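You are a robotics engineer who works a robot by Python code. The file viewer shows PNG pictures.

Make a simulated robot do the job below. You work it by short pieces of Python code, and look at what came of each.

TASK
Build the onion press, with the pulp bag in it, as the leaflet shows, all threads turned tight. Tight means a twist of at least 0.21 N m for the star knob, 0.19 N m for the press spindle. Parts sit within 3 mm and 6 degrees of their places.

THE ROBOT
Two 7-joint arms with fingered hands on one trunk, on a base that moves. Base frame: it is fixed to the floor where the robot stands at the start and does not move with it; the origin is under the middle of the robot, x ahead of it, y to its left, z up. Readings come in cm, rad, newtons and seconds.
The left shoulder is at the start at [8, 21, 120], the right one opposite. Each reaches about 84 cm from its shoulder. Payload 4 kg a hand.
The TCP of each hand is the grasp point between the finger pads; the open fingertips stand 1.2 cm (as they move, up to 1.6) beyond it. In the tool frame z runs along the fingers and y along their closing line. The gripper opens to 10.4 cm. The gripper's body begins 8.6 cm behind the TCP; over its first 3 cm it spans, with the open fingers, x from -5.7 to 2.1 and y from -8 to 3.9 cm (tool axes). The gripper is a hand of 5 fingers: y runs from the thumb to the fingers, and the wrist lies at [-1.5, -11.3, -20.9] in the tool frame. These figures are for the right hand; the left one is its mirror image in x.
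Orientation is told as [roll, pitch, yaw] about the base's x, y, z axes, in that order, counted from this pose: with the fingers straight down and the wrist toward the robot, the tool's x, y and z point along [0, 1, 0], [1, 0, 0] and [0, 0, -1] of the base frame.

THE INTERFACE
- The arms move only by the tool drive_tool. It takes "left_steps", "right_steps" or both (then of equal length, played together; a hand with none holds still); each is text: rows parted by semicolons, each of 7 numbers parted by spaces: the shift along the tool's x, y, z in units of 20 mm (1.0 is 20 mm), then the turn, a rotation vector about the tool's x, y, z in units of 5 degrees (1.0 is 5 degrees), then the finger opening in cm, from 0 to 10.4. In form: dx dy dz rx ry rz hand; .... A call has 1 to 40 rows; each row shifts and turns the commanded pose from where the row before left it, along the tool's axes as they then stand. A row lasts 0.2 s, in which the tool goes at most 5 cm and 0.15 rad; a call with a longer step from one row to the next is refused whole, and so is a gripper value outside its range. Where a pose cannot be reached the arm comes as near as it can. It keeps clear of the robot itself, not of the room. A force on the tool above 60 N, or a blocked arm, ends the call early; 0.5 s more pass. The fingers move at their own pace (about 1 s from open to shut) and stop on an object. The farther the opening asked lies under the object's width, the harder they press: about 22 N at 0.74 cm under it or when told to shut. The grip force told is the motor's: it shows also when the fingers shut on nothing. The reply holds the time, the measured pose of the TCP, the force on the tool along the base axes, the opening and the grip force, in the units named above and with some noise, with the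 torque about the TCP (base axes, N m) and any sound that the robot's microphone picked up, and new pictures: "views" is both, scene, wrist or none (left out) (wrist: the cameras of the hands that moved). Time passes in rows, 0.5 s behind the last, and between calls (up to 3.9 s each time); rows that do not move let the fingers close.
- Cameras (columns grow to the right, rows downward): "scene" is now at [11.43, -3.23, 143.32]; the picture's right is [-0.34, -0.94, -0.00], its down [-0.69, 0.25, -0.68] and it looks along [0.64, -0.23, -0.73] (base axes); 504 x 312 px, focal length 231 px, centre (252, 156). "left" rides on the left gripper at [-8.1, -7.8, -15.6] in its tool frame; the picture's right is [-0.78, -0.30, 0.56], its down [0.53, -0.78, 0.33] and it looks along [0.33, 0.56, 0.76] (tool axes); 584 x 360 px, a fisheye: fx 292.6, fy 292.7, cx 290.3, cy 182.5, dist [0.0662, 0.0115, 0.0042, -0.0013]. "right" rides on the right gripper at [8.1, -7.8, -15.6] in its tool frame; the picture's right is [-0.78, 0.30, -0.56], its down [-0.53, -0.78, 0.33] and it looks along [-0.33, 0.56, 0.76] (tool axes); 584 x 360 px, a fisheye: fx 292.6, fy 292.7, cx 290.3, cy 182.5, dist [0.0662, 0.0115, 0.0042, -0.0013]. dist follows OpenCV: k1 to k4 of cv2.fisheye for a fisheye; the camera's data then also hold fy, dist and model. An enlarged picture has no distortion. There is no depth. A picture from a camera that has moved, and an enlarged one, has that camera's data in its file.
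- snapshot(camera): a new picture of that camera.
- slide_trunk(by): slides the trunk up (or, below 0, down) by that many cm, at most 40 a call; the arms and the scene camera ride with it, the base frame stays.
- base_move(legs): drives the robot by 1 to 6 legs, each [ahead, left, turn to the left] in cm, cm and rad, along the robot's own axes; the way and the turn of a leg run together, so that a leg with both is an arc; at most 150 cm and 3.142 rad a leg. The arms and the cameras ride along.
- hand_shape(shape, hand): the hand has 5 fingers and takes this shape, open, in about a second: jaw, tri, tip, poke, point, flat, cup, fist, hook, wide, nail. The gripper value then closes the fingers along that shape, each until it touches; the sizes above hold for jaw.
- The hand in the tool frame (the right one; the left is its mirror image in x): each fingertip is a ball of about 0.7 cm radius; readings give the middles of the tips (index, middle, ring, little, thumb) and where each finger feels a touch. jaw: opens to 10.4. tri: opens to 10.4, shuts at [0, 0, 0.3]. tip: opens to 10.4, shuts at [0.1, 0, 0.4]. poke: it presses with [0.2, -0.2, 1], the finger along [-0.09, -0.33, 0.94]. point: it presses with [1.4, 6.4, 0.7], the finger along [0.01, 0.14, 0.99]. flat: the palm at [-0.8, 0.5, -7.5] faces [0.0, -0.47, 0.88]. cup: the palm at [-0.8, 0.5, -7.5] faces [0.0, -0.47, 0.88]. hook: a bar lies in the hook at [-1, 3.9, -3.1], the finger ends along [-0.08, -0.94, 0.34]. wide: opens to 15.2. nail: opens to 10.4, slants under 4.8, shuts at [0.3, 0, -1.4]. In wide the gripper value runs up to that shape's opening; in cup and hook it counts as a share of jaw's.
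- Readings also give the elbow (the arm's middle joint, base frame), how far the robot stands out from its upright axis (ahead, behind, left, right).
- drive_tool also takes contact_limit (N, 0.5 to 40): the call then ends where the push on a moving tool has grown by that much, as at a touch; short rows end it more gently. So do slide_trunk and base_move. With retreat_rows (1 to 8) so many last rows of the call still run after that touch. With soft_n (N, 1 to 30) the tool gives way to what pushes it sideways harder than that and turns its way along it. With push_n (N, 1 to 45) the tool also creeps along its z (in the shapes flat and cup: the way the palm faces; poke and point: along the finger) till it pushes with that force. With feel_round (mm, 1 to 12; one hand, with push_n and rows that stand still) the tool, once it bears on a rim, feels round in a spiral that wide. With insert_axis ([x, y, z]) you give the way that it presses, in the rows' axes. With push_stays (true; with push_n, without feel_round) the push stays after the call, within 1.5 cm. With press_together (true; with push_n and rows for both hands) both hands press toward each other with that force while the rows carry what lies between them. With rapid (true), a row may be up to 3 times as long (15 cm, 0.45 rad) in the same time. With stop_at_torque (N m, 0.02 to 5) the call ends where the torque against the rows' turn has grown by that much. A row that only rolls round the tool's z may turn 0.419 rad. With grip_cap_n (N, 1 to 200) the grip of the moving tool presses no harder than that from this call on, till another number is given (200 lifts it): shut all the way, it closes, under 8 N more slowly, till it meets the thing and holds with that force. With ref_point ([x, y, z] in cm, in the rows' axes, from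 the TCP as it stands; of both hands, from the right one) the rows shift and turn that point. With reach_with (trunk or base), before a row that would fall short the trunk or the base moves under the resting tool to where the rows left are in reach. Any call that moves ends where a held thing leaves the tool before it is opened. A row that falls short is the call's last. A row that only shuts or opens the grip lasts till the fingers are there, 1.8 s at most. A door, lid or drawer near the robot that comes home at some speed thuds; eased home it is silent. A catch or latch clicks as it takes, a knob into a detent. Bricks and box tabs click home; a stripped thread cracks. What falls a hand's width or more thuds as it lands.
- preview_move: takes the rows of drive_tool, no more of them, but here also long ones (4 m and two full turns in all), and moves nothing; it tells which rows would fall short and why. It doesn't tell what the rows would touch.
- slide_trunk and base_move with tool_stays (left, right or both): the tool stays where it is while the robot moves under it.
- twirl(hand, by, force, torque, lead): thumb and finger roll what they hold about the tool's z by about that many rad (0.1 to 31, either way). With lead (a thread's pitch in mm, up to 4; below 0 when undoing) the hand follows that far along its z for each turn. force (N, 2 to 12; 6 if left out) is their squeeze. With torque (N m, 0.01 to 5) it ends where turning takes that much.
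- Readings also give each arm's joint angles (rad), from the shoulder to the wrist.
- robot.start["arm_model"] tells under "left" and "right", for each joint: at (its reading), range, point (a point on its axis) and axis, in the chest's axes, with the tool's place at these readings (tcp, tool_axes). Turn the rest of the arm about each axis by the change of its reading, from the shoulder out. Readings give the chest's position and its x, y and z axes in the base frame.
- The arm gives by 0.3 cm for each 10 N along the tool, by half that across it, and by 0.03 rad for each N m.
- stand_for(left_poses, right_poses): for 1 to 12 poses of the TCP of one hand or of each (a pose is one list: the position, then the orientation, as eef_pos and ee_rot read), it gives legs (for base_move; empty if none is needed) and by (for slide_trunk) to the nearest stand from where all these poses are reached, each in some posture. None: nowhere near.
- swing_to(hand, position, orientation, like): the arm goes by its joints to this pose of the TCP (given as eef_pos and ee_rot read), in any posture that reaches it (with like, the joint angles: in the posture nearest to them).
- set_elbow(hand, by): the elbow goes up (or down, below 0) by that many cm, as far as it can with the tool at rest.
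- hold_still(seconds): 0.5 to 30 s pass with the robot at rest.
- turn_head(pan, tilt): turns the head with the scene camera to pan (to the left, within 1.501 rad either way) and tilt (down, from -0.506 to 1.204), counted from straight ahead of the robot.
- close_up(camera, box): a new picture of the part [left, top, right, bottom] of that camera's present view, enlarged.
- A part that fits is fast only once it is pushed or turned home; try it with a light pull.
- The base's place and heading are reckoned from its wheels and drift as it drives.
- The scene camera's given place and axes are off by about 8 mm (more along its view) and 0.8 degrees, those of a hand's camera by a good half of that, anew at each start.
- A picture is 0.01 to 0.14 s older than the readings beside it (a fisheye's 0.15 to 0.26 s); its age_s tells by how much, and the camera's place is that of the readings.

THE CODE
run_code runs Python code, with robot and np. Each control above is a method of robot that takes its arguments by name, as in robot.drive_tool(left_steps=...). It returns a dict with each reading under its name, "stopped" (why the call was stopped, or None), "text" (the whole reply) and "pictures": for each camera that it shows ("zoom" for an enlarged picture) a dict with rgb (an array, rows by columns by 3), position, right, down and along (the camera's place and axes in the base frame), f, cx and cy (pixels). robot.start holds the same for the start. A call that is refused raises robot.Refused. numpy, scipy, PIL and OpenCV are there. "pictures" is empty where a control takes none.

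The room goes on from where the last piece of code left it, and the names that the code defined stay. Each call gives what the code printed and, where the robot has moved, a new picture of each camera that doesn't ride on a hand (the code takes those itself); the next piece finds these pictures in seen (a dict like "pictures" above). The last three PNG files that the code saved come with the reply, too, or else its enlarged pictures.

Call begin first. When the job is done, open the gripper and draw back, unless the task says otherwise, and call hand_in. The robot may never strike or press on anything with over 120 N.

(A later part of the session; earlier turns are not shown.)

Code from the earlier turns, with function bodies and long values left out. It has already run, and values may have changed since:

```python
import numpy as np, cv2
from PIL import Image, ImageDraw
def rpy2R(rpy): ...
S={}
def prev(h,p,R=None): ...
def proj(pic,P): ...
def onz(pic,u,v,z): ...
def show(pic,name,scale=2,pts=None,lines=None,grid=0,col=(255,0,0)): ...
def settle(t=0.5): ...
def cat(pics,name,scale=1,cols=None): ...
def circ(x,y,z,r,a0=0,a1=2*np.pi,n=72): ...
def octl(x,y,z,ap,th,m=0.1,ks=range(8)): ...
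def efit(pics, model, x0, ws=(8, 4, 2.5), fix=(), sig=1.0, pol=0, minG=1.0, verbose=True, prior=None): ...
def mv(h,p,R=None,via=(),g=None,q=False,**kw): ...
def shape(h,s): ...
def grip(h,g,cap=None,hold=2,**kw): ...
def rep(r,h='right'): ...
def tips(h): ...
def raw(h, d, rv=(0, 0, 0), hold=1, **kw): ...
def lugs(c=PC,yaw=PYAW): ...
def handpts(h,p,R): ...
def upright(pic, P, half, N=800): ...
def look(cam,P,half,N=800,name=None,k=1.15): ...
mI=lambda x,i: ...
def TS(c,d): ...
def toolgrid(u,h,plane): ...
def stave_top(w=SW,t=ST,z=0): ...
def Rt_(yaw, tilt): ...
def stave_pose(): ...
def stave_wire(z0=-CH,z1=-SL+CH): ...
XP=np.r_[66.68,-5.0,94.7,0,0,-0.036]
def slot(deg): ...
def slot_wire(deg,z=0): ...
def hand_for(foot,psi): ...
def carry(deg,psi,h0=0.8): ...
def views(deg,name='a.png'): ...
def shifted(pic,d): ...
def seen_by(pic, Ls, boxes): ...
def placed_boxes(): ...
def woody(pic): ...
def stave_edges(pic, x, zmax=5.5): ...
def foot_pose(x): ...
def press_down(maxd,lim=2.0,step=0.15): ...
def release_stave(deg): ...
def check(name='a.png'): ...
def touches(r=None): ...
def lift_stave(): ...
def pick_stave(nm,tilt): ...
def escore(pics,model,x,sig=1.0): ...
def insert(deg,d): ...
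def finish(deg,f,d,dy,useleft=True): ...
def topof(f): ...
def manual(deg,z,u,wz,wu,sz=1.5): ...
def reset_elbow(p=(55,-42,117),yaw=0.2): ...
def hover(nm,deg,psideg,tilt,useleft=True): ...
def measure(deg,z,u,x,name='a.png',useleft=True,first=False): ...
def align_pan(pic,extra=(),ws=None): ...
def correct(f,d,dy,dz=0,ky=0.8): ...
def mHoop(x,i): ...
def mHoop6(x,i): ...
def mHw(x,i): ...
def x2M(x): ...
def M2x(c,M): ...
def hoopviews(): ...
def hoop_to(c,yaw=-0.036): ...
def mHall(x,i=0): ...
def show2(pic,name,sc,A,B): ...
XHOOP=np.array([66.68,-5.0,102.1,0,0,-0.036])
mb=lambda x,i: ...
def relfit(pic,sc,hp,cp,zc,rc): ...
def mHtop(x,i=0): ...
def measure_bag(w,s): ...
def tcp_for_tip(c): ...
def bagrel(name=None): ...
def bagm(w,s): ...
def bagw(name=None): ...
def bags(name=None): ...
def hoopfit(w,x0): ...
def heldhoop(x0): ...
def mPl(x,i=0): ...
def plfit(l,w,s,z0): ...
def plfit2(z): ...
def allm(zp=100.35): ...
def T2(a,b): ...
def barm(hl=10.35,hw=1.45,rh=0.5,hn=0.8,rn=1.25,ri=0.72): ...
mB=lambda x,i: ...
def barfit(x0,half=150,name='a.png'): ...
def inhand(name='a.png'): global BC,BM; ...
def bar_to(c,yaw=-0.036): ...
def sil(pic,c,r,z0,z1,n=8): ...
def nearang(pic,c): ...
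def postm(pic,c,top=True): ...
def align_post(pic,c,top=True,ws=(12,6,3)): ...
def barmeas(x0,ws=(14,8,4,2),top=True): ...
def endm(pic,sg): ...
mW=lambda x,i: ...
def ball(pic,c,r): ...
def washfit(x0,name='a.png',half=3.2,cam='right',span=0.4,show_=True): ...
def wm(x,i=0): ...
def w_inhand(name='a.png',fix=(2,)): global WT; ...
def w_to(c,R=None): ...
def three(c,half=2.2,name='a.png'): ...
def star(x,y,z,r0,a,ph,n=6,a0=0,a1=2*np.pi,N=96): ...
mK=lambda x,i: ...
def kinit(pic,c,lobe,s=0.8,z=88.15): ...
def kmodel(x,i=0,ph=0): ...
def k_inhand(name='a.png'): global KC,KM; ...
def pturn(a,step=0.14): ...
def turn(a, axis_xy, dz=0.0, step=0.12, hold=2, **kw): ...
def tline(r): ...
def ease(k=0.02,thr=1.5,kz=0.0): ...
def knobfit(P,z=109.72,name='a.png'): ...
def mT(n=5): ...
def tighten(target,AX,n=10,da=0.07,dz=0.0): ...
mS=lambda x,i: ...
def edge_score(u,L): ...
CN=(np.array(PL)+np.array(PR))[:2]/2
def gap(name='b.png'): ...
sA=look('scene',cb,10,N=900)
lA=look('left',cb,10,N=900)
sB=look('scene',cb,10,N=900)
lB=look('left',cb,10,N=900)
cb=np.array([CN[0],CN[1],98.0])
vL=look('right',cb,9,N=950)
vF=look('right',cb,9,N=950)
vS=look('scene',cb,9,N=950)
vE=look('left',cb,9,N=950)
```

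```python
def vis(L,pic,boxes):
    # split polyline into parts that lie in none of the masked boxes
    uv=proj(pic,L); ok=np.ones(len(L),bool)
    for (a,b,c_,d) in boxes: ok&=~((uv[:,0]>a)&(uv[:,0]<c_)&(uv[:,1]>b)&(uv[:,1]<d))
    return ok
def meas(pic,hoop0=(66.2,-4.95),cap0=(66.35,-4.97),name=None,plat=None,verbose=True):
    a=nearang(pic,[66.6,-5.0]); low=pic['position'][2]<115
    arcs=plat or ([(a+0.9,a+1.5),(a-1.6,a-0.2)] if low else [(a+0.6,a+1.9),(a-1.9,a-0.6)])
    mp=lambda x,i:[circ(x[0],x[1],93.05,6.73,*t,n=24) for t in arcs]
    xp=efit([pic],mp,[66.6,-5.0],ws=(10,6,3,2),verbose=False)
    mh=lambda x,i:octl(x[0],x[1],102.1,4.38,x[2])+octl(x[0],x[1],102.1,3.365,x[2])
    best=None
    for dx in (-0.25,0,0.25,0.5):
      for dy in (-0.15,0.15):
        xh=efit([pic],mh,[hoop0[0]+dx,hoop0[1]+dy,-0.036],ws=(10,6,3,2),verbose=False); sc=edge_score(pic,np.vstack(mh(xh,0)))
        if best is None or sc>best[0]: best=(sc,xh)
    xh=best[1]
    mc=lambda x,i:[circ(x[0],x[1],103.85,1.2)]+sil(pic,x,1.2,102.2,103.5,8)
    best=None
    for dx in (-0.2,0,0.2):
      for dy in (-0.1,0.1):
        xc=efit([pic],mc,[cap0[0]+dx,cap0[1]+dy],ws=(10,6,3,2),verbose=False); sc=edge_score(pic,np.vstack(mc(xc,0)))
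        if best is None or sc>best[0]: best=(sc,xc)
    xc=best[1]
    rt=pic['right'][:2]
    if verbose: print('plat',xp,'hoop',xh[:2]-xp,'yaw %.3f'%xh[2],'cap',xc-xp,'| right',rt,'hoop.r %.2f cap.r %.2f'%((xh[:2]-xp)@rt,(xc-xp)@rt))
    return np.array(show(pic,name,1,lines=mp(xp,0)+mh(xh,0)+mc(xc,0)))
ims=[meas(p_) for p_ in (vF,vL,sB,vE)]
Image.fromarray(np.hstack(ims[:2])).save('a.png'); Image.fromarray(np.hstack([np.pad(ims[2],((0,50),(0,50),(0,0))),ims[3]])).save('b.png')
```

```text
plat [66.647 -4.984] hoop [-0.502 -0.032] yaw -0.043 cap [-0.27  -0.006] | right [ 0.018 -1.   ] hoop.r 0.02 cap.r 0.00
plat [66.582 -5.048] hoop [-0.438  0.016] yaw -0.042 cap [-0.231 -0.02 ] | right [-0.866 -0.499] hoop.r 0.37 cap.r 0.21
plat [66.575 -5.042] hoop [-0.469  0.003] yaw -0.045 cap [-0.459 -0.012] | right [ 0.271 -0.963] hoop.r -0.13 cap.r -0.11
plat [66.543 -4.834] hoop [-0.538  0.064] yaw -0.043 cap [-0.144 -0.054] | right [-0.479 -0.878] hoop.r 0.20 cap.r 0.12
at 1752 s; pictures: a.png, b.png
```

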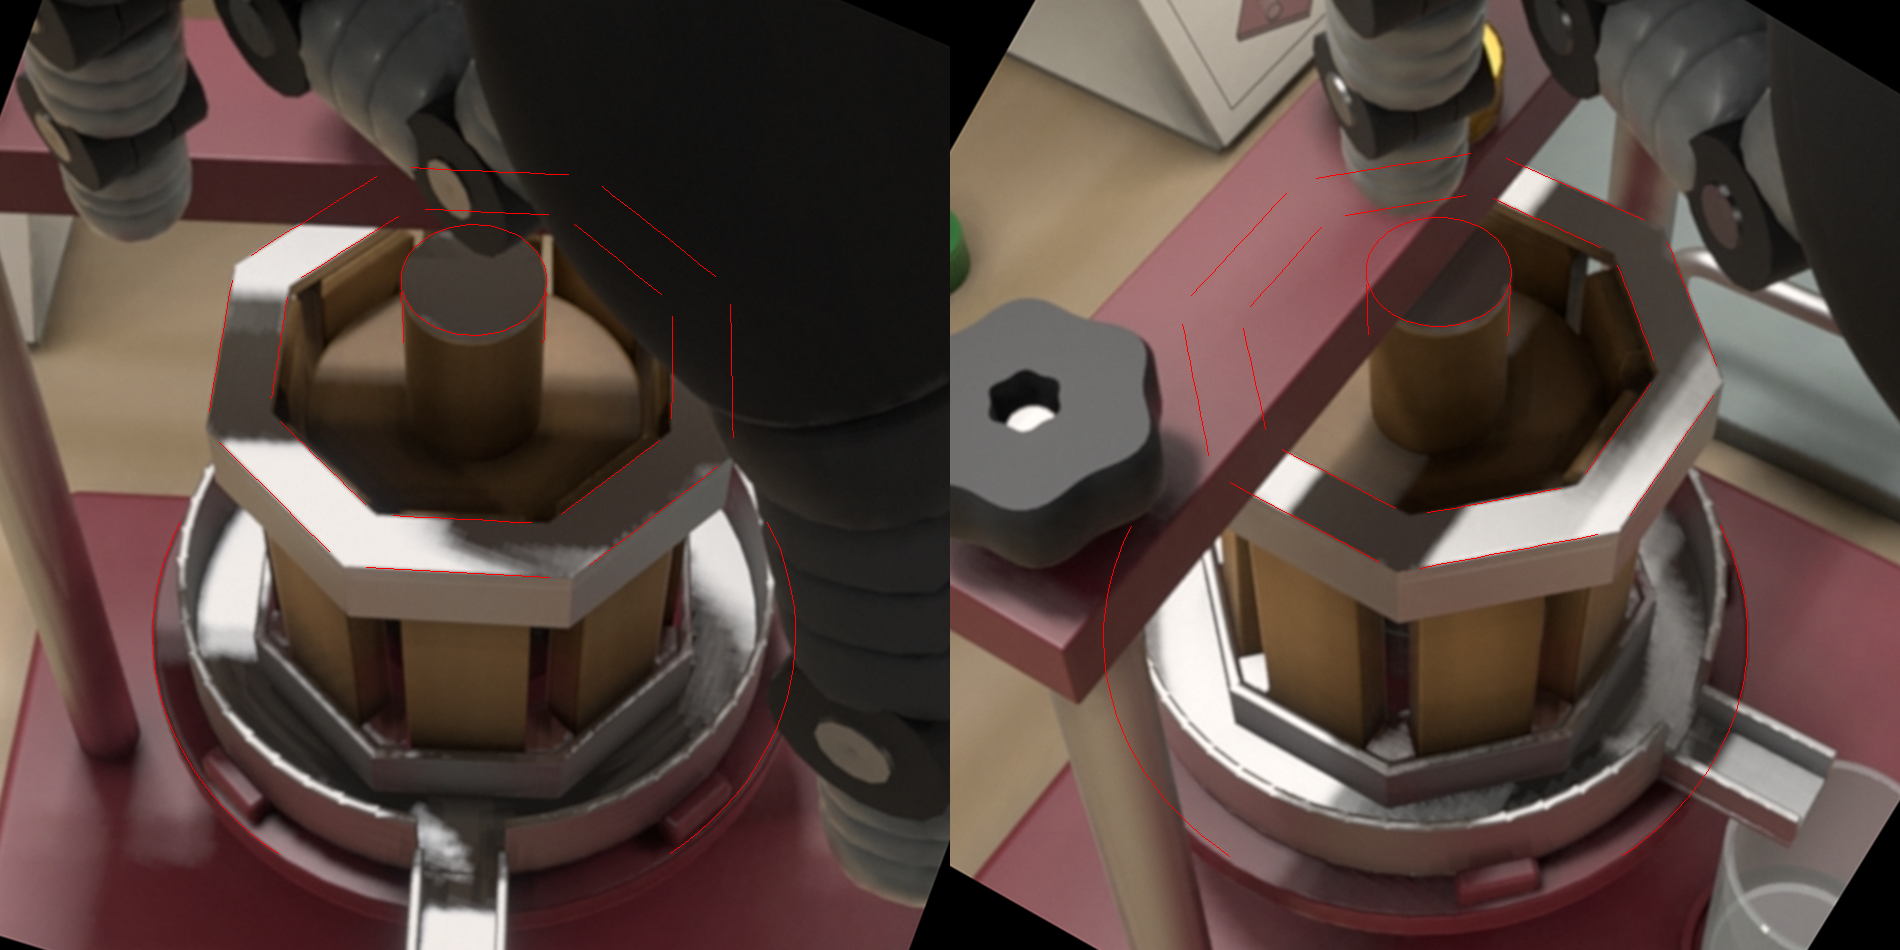

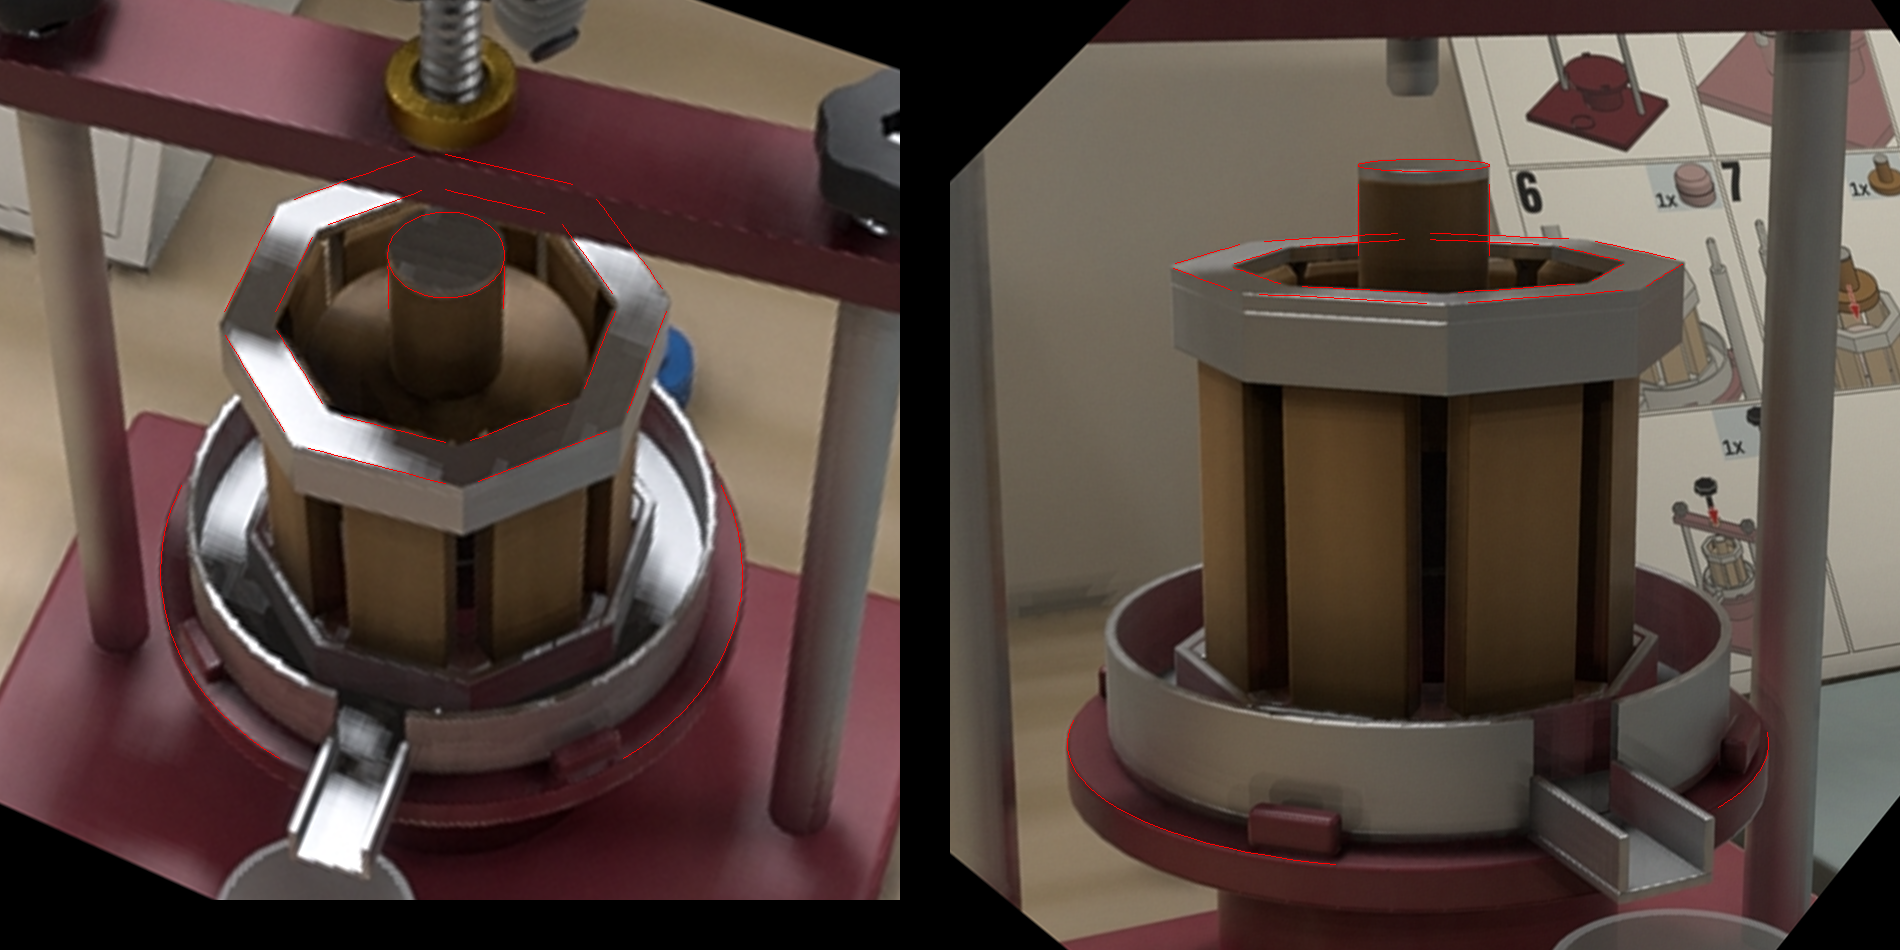

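```python
import types
names=[k for k,v in globals().items() if not k.startswith('_') and not isinstance(v,types.ModuleType)]
print(names)
def bright(u,g=0.45):
    q=dict(u); q['rgb']=(255*(u['rgb']/255.)**g).astype(np.uint8); return q
e=look('left',[CN[0]-2.7,CN[1]+1.1,97.0],4.0,N=900); cat([bright(e),bright(look('right',[CN[0]-2.7,CN[1],96.0],4.0,N=900))],'a.png')
```

```text
['robot', 'seen', 'r', 'Rot', 'R0', 'rpy2R', 'R2rpy', 'S', 'upd', 'pose', 'GRIP', 'mkrows', 'fmt', 'brief', 'go', 'prev', 'save', 'snap', 'zoom', 'z', 'ps', 'pr', 'pl', 'DIST', 'camR', 'rayc', 'ray', 'proj', 'onz', 'tri', 'p1', 'p2', 'p3', 'p4', 'p5', 'k', 'u', 'v', 'P6', 'i', 'p', 'Hc', 'NOM', 'campic', 'viewpose', 'zat', 'LC', 'cal', 'CP', 'R', 'p0', 'Ra', 'CAL', 'ims', 'least_squares', 'gray', 'ortho', 'sift', 'matches', 'Hm', 'A', 'B', 'PP', 'c', 'n', 'ex', 'ey', 'LO', 'LEX', 'LEY', 'ors', 'track', 'og', 'REF', 'pts', 'o2w', 'OBS', 't', 'j', 'q', 'corr', 'P0', 'res', 'free', 's', 'nP', 'res2', 'V', 'C', 'XC', 'LP', 'AM', 'fk', 'pts_', 'ik', 'camtool', 'show', 'topview', 'pA', 'zA_pan', 'zA_knob', 'zA_bar', 'zA_bag', 'zA_plate', 'settle', 'pB', 'zB_glass', 'zB_hoop', 'zB_wash', 'zB_plate', 'zB_spin', 'zB_pan', 'pC', 'zC_glass', 'zC_wash', 'zC_pan', 'zC_plate', 'zC_hoop', 'zC_spin', 'zC_bar', 'zC_knob', 'zC_bag', 'zC_st', 'pD', 'zD_ring', 'zD_plat', 'zD_pR', 'zD_pL', 'zD_all', 'zD_st', 'zD_bag', 'zD_knob', 'pE', 'zE_ring', 'zE_plat', 'zE_pR', 'zE_pL', 'zE_all', 'cat', 'T', 'L', 'fitcirc', 'map_coordinates', 'circ', 'seg', 'octv', 'octl', 'efit', 'ov', 'mC', 'xr', 'xri', 'xp', 'g1', 'xg', 'g2', 'sh', 'g', 'fine', 'mv', 'shape', 'grip', 'rep', 'GL', 'z1', 'tips', 'ball', 'raw', 'd', 'base', 'box', 'gz', 'z0', 'g0', 'p00', 'Pf', 'Wm', 'Pn', 'RING', 'calib_leaf', 'zs', 'Pl', 'uvl', 'zs2', 'tcirc',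 'mglass', 'ptfit', 'xr2', 'rel', 'pold', 'foot', 'mf', 'f', 'mg2', 'planez', 'zs_', 'nm', 'uv', 'P', 'T3', 'PANP', 'xo', 'xo2', 'xc', 'PAN', 'yp', 'Rp', 'mO', 'x1', 'tgt', 'xf', 'pan_all', 'pan_vis', 'x0', 'pnp', 'ov_', 'obs', 'PC', 'PYAW', 'pan_t', 'yt', 'Rt', 'tp', 'lugs', 'xpn', 'zs1', 'xl', 'x2', 'zz', 'HANDPTS', 'handpts', 'rpy', 'pp', 'pL', 'RL', 'QL', 'rp', 'seed', 'QN', 'done', 'e', 'zl', 'upright', 'look', 'u0', 'u1', 'zF', 'zG', 'xs', 'mI', 'a', 'b', 'xpan', 'uL', 'PT', 'UV', 'TS', 'toolgrid', 'zS1', 'zS2', 'SW', 'ST', 'SL', 'stave_top', 'G', 'cs', 'STV', 'w', 'Rt_', 'GZ', 'HOLD', 'pick_stave', 'stave_pose', 'stave_wire', 'x', 'CH', 'STOP', 'XP', 'slot', 'slot_wire', 'hand_for', 'deg', 'psi', 'carry', 'views', 'shifted', 'seen_by', 'PLACED', 'placed_boxes', 'align_pan', 'woody', 'stave_edges', 'foot_pose', 'measure', 'dy', 'correct', 'press_down', 'dz', 'fm', 'release_stave', 'check', 'za', 'ua', 'hover', 'touches', 'lift_stave', 'finish', 'escore', 'insert', 'topof', 'manual', 'reset_elbow', 'ok', 'r2', 'wz', 'wu', 'Mf', 'zH_hoop', 'zH_plate', 'zH_spin', 'sc', 'wr', 'z2', 'obsH', 'oH', 'iH', 'oB', 'iB', 'zI', 'mHoop', 'xh', 'xh2', 'u2', 'v2', 'U', 'wr2', 'zI2', 'xh3', 'zI3', 'mHoop6', 'zI4', 'VO', 'VI', 'VB', 'ob', 'xk', 'mHw', 'x2M', 'M2x', 'HC', 'HM', 'hoopviews', 'l', 'mHall', 'obl', 'obw', 'obs_', 'xw', 'xa', 'hoop_to', 'pt', 'Rn', 'LS', 'show2', 'XHOOP', 'bA', 'bS', 'bL', 'st', 'bm', 'Ls', 'bB', 'mb', 'xb', 'xb2', 'relfit', 'mHtop', 'measure_bag', 'o', 'l1', 'w1', 'l2', 'w2', 'TIP', 'tcp_for_tip', 'bagrel', 'w0', 's0', 'F', 's1', 'bagm', 'bagw', 'BG', 'i0', 'i1', 'bags', 'i2', 'BGA', 'hoopfit', 'heldhoop', 'xpl', 'xhh', 'allm', 'pA_', 'pS_', 'dk', 'bt', 'mPl', 'pB_', 'xq', 'plfit', 'plfit2', 'PL', 'PR', 'cA', 'cS', 'T2', 'Q', 'zn', 'barm', 'mB', 'xB', 'xh_',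 'xn', 'cB', 'xB2', 'barfit', 'xB3', 'BC', 'BM', 'inhand', 'xb_', 'bar_to', 'TB', 'sil', 'nearang', 'postm', 'align_post', 'endm', 'barmeas', 'wA', 'wS', 'W1', 'W2', 'mW', 'wB', 'wS2', 'w_', 'washfit', 'tp_', 'xs_', 'ts', 'xw2', 't2', 'tc', 'wm', 'w_inhand', 'WT', 'Rw', 'w_to', 'three', 'ax', 'Rn_', 'K1', 'K2', 'k1w', 'k2w', 'k2l', 'k1s', 'k2s', 'k1l', 'star', 'mK', 'kinit', 'xk2', 'xk1', 'Rk', 'kmodel', 'k_inhand', 'KC', 'KM', 'am', 'pturn', 'turn', 'tline', 'AX', 'ease', 'K', 'pk', 'im', 'im2', 'knobfit', 'mT', 'T0', 'F0', 'tighten', 'us', 'mS', 'best', 'edge_score', 'c0', 'ph', 'yw', 'CS', 'u3', 'xs3', 'xs4', 'CN', 'lb', 'gap', 'zc', 'cb', 'sA', 'lA', 'sB', 'lB', 'vF', 'vL', 'vS', 'vE', 'vis', 'meas']
at 1752 s; pictures: a.png
```

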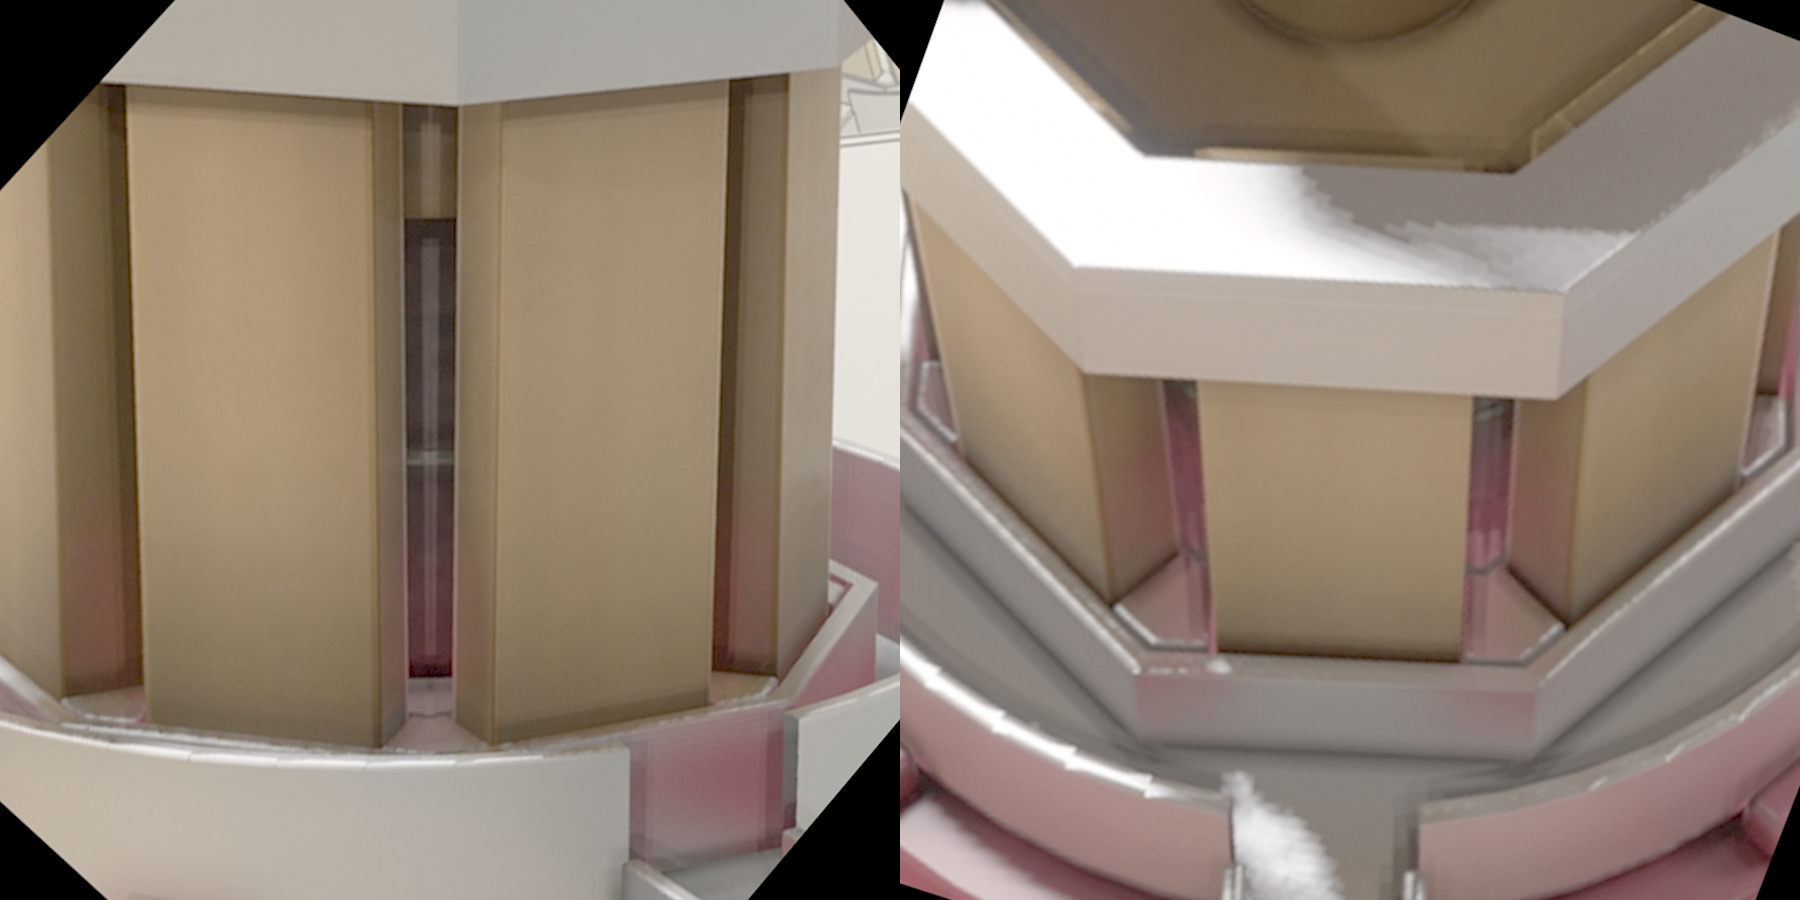

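```python
print('XP',XP)
ims=[]
for k in ('bA','bS','bL','zC_bag','zD_bag','l1','l2','w2'):
    v=globals()[k]
    if isinstance(v,dict):
        print(k,v['rgb'].shape,v['position']); ims.append(np.array(Image.fromarray(bright(v,0.7)['rgb']).resize((480,480))))
    else: print(k,type(v))
while len(ims)<8: ims.append(np.zeros((480,480,3),np.uint8))
Image.fromarray(np.vstack([np.hstack(ims[:4]),np.hstack(ims[4:8])])).save('a.png')
for z in (XP[2],XP[2]-0.1): 
    a_,b_=onz(e,430,677,z),onz(e,430,718,z); print(z,a_,b_,np.linalg.norm(a_-b_))
```

```text
XP [66.68  -5.    94.7    0.     0.    -0.036]
bA (800, 800, 3) [ 55.63  -21.87  116.439]
bS (800, 800, 3) [ 22.758 -17.446 152.147]
bL (800, 800, 3) [ 32.69   13.505 107.291]
zC_bag (584, 584, 3) [ 42.17  -33.553 119.26 ]
zD_bag (584, 584, 3) [ 42.504 -22.394 128.266]
l1 (800, 800, 3) [ 32.551  13.462 107.31 ]
l2 (800, 800, 3) [ 32.541  13.462 107.31 ]
w2 <class 'numpy.ndarray'>
94.7 [64.383 -3.979 94.7  ] [63.412 -3.443 94.7  ] 1.109058404643529
94.60000000000001 [64.635 -4.118 94.6  ] [63.656 -3.578 94.6  ] 1.117860443179115
at 1752 s; pictures: a.png
```

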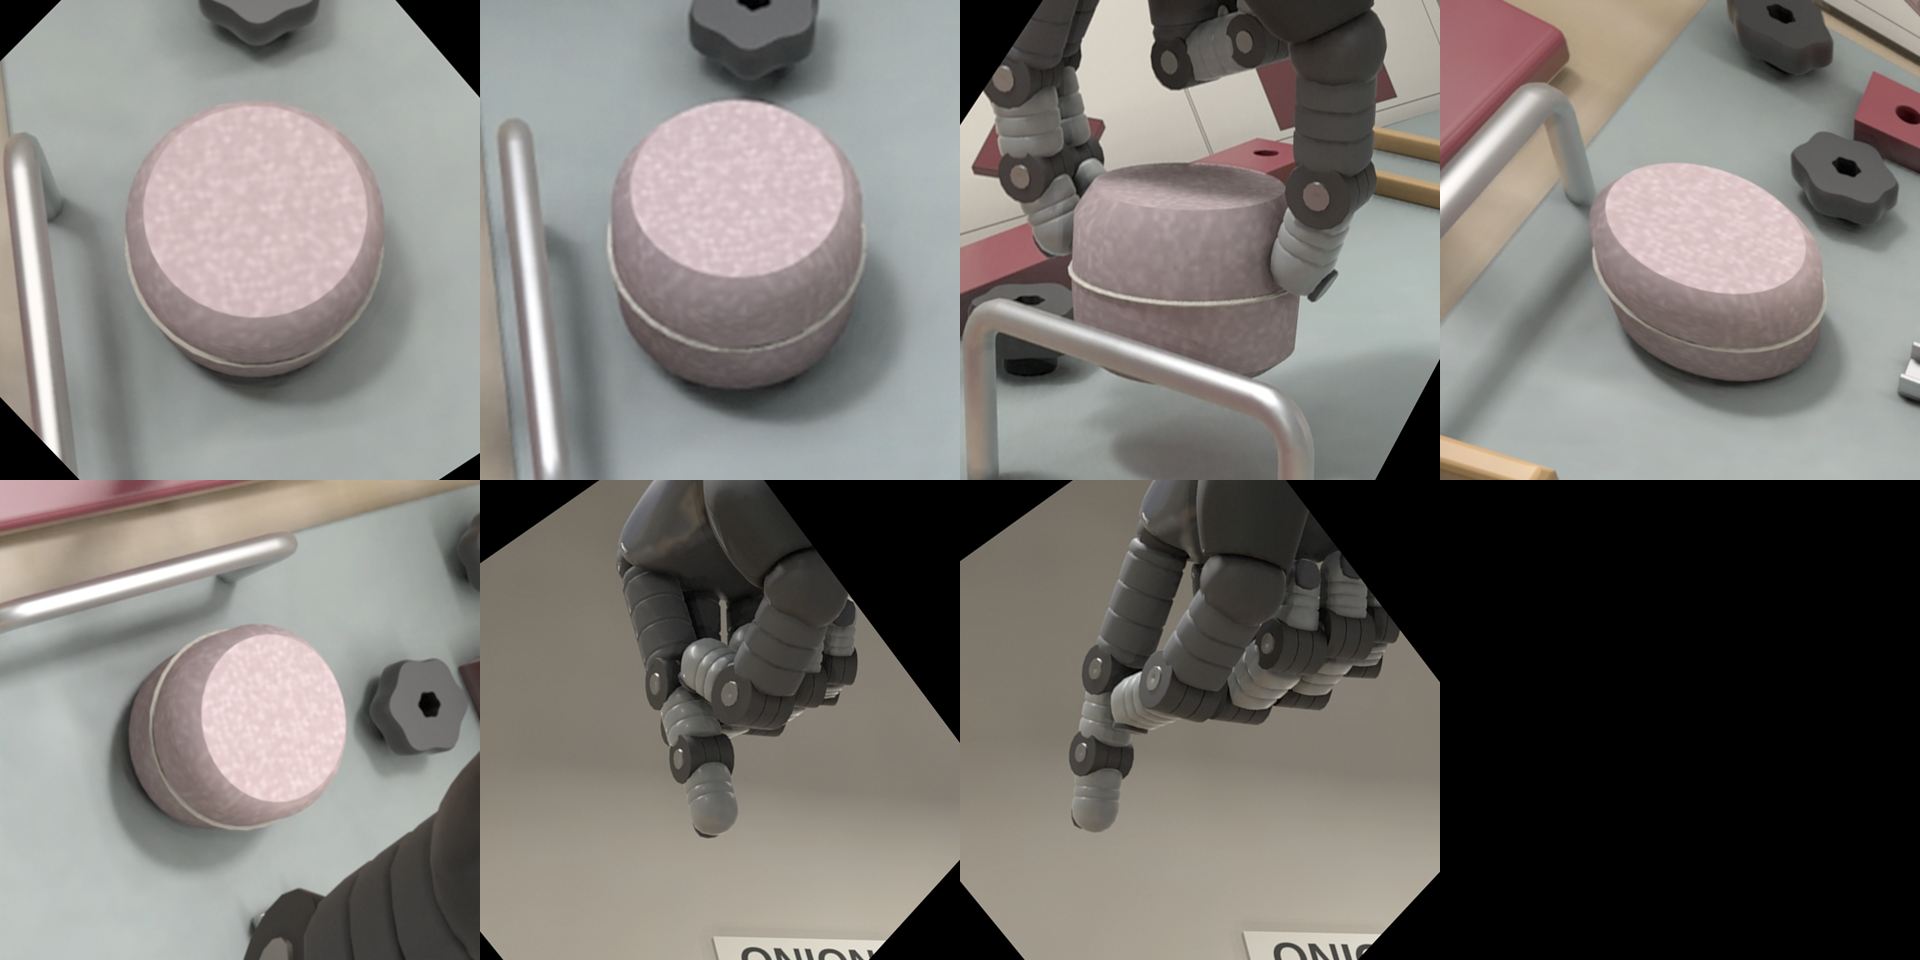

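```python
mv('right',[51,-9,114],0.2,step=2.0)
shape('right','point'); settle(); rep(S)
ft=np.array(S['right_fingertips']); TIPI=ft[0]; print(ft)
Rq=rpy2R([0,-0.28,0.0]); print(Rq, Rq@np.array([0.01,0.14,0.99]))
def tip_to(P,R=None,**kw):
    R=Rq if R is None else R
    return mv('right',np.array(P,float)-R@TIPI,R,**kw)
prev('right',np.array([63.8,-5,101.4])-Rq@TIPI,Rq)
```

```text
right at [50.84, -9.05, 114.08] [0.0, 0.0, 0.203] err [-0.16 -0.05  0.08] elbow [48.58, -41.15, 136.41] q [0.127, 1.792, -1.518, 1.927, 1.147, -1.564, 1.611] w 9.18 gf 0.1
right_eef_pos: [50.85, -9.07, 114.03] | right_ee_rot: [-0.002, -0.004, 0.206] | right_contact_force: [0.4, 0.3, -0.2] | right_mean force: [-0.02, 0.09, -0.31] | right_torque: [0.01, 0.01, -0.01] | right_width: 9.59 | right_grip_force: 0.1 | right_fingertips: [[1.42, 6.23, -0.01], [-0.96, -0.66, -5.82], [-2.61, -1.03, -6.19], [-3.62, -0.97, -6.55], [1.78, 3.11, -2.69]]
[[ 1.42  6.23 -0.01]
 [-0.96 -0.66 -5.82]
 [-2.61 -1.03 -6.19]
 [-3.62 -0.97 -6.55]
 [ 1.78  3.11 -2.69]]
[[ 0.     0.961  0.276]
 [ 1.     0.     0.   ]
 [ 0.     0.276 -0.961]] [ 0.408  0.01  -0.913]
every row is in reach
right fingertips at the last pose, as now bent (base frame): [[63.9, -5.0, 101.3], [55.7, -7.4, 105.0], [55.2, -8.9, 105.3], [55.1, -10.1, 105.7], [60.2, -4.6, 103.1]]
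at 1756 s; pictures: scene
```

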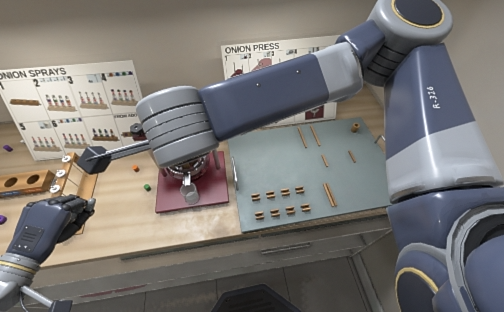

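```python
Rq=rpy2R([0,-0.22,0.0])
tip_to([58.5,-5,110],step=1.5)
tip_to([63.5,-5,104.3],via=[(np.array([61.5,-5,105.0])-Rq@TIPI,Rq)],step=0.8,contact_limit=3); settle()
print(tips('right'))
cc=np.array([64.5,-5,104.0])
def two(name='a.png',half=7):
    l=look('left',cc,half,N=950); w=look('right',cc,half,N=950); cat([l,w],name); return l,w
l,w=two(half=10)
```

```text
right at [52.45, -6.47, 108.55] [0.0, -0.22, -0.005] err [ 0.028 -0.05  -0.081] elbow [49.78, -33.86, 133.94] q [-0.126, 1.688, -1.791, 1.857, 0.833, -1.705, 2.016] w 9.59 gf 0.1
right at [57.49, -6.41, 103.0] [-0.003, -0.221, 0.005] err [0.068 0.01  0.069] elbow [49.85, -34.88, 131.21] q [-0.091, 1.587, -1.925, 1.7, 0.696, -1.504, 1.977] w 9.59 gf 0.0
[[ 63.56   -4.96  104.371]
 [ 55.574  -7.362 108.537]
 [ 55.127  -8.923 109.013]
 [ 55.023 -10.072 109.361]
 [ 59.867  -4.58  106.247]]
at 1764 s; pictures: scene, a.png
```

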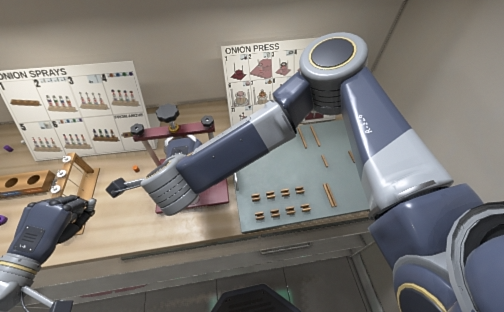

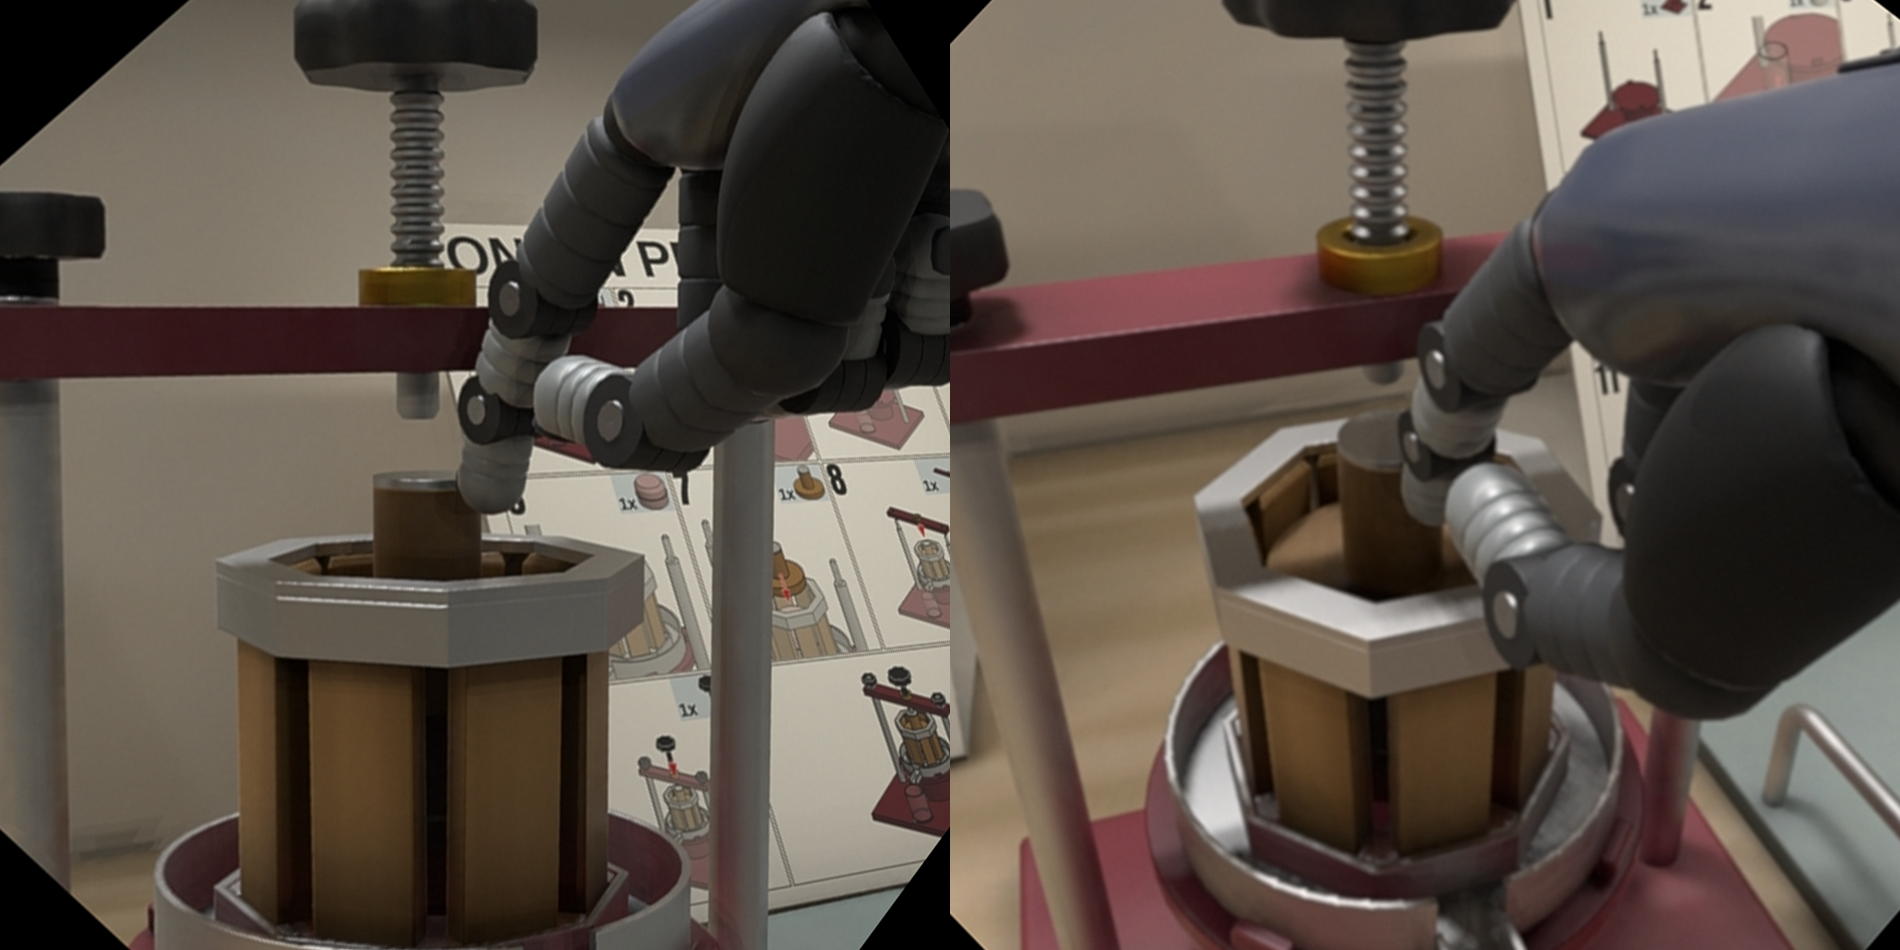

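```python
tip_to([63.85,-5,104.0],step=0.4,contact_limit=3)
tip_to([63.85,-5,102.0],step=0.4,contact_limit=3); settle(); print(tips('right')[[0,4]],touches(S))
def capoff(name='b.png'):
    l=look('left',[CN[0],CN[1],103.8],3.2,N=900); 
    xt=efit([l],lambda x,i:sil(l,[CN[0]+x[0]*l['right'][0],CN[1]+x[0]*l['right'][1]],0.47,105.35,105.95,6),[-0.15],ws=(25,12,5,3),verbose=False)
    r_=l['right'][:2]
    xc=efit([l],lambda x,i:[L for L in sil(l,[CN[0]+x[0]*r_[0],CN[1]+x[0]*r_[1]],1.2,102.6,103.5,8) if (L[0,:2]-CN)@r_<0],[0.0],ws=(30,12,5,3),verbose=False)
    print('tip %.3f cap %.3f  cap-tip %.3f'%(xt[0],xc[0],xc[0]-xt[0]))
    a=show(l,None,1,lines=sil(l,CN+xt[0]*r_,0.47,105.35,105.95,6)+sil(l,CN+xc[0]*r_,1.2,102.6,103.5,8))
    w=look('right',[CN[0]-1,CN[1],102.8],5,N=900); Image.fromarray(np.hstack([np.array(a),w['rgb']])).save(name); return xc[0]-xt[0]
o0=capoff()
```

```text
right at [57.86, -6.46, 102.62] [-0.002, -0.219, -0.001] err [ 0.088 -0.04  -0.011] elbow [49.77, -34.99, 130.9] q [-0.087, 1.578, -1.927, 1.688, 0.691, -1.494, 1.972] w 9.59 gf 0.0
right at [57.76, -6.4, 100.69] [0.0, -0.219, 0.001] err [-0.012  0.02   0.059] elbow [49.37, -34.62, 130.39] q [-0.101, 1.546, -1.972, 1.667, 0.66, -1.47, 2.009] w 9.59 gf 0.0
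[[ 63.84   -4.996 102.063]
 [ 60.153  -4.602 103.947]] [[0.86, 2.51, 0.46], [-0.85, 2.52, 0.35], None, None, [-0.03, -2.56, 0.29]]
tip -0.223 cap -0.018  cap-tip 0.204
at 1768 s; pictures: scene, b.png
```

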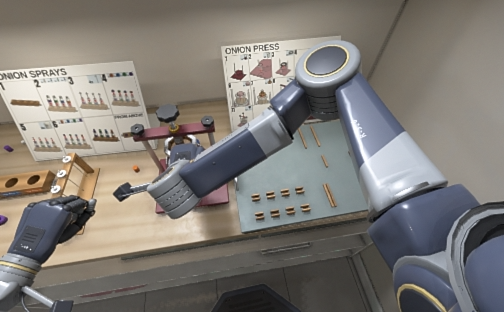

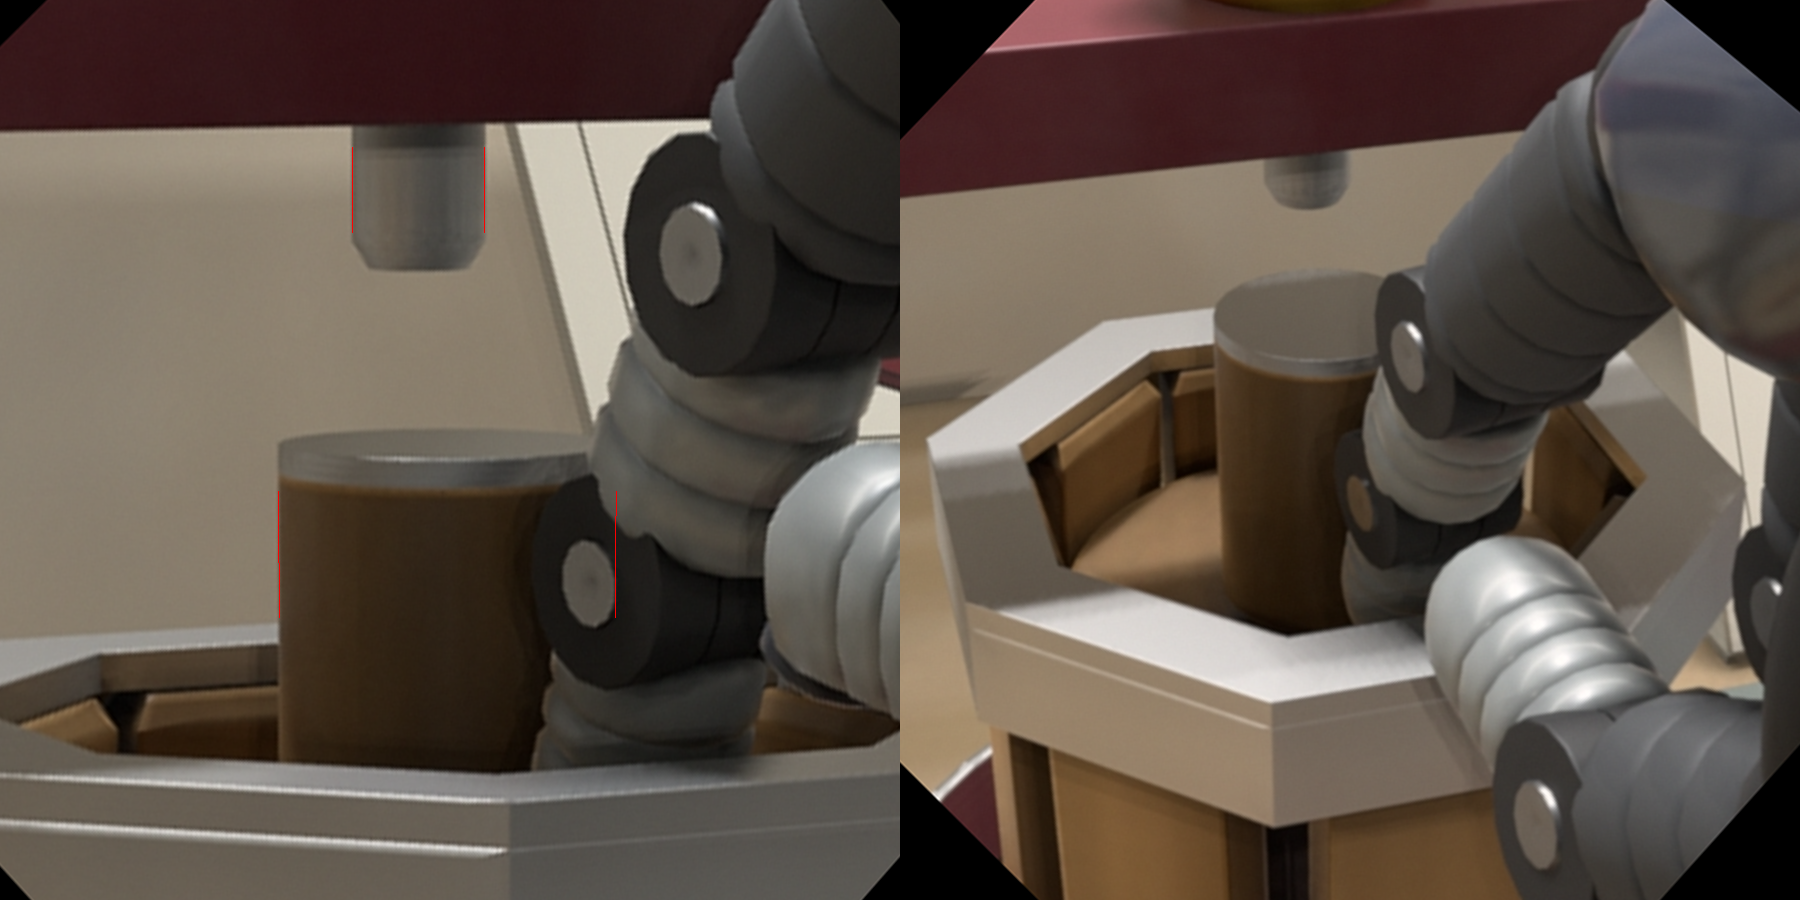

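```python
for k in range(9):
    raw('right',[0.11,0,0],hold=1,contact_limit=3); settle()
    print(k,tips('right')[0],'F',S['right_mean force'],[l for l in S['text'].split('\n') if 'right_touch' in l]); o=capoff()
    if o<0.125: break
```

```text
0 [ 63.95   -4.876 102.063] F [0.42, -0.19, -0.13] []
tip -0.216 cap -0.012  cap-tip 0.204
1 [ 64.04   -5.116 102.183] F [-0.23, -0.17, 0.31] []
tip -0.219 cap -0.013  cap-tip 0.206
2 [ 64.211  -5.006 102.02 ] F [0.05, 0.16, 0.34] []
tip -0.219 cap -0.013  cap-tip 0.207
3 [ 64.33   -5.046 102.033] F [0.12, -0.12, -0.25] []
tip -0.215 cap -0.011  cap-tip 0.204
4 [ 64.471  -5.016 101.98 ] F [-0.03, 0.11, 0.04] []
tip -0.222 cap -0.038  cap-tip 0.184
5 [ 64.55   -5.016 101.883] F [-0.09, 0.18, 0.42] []
tip -0.220 cap -0.098  cap-tip 0.122
at 1775 s; pictures: scene, b.png
```

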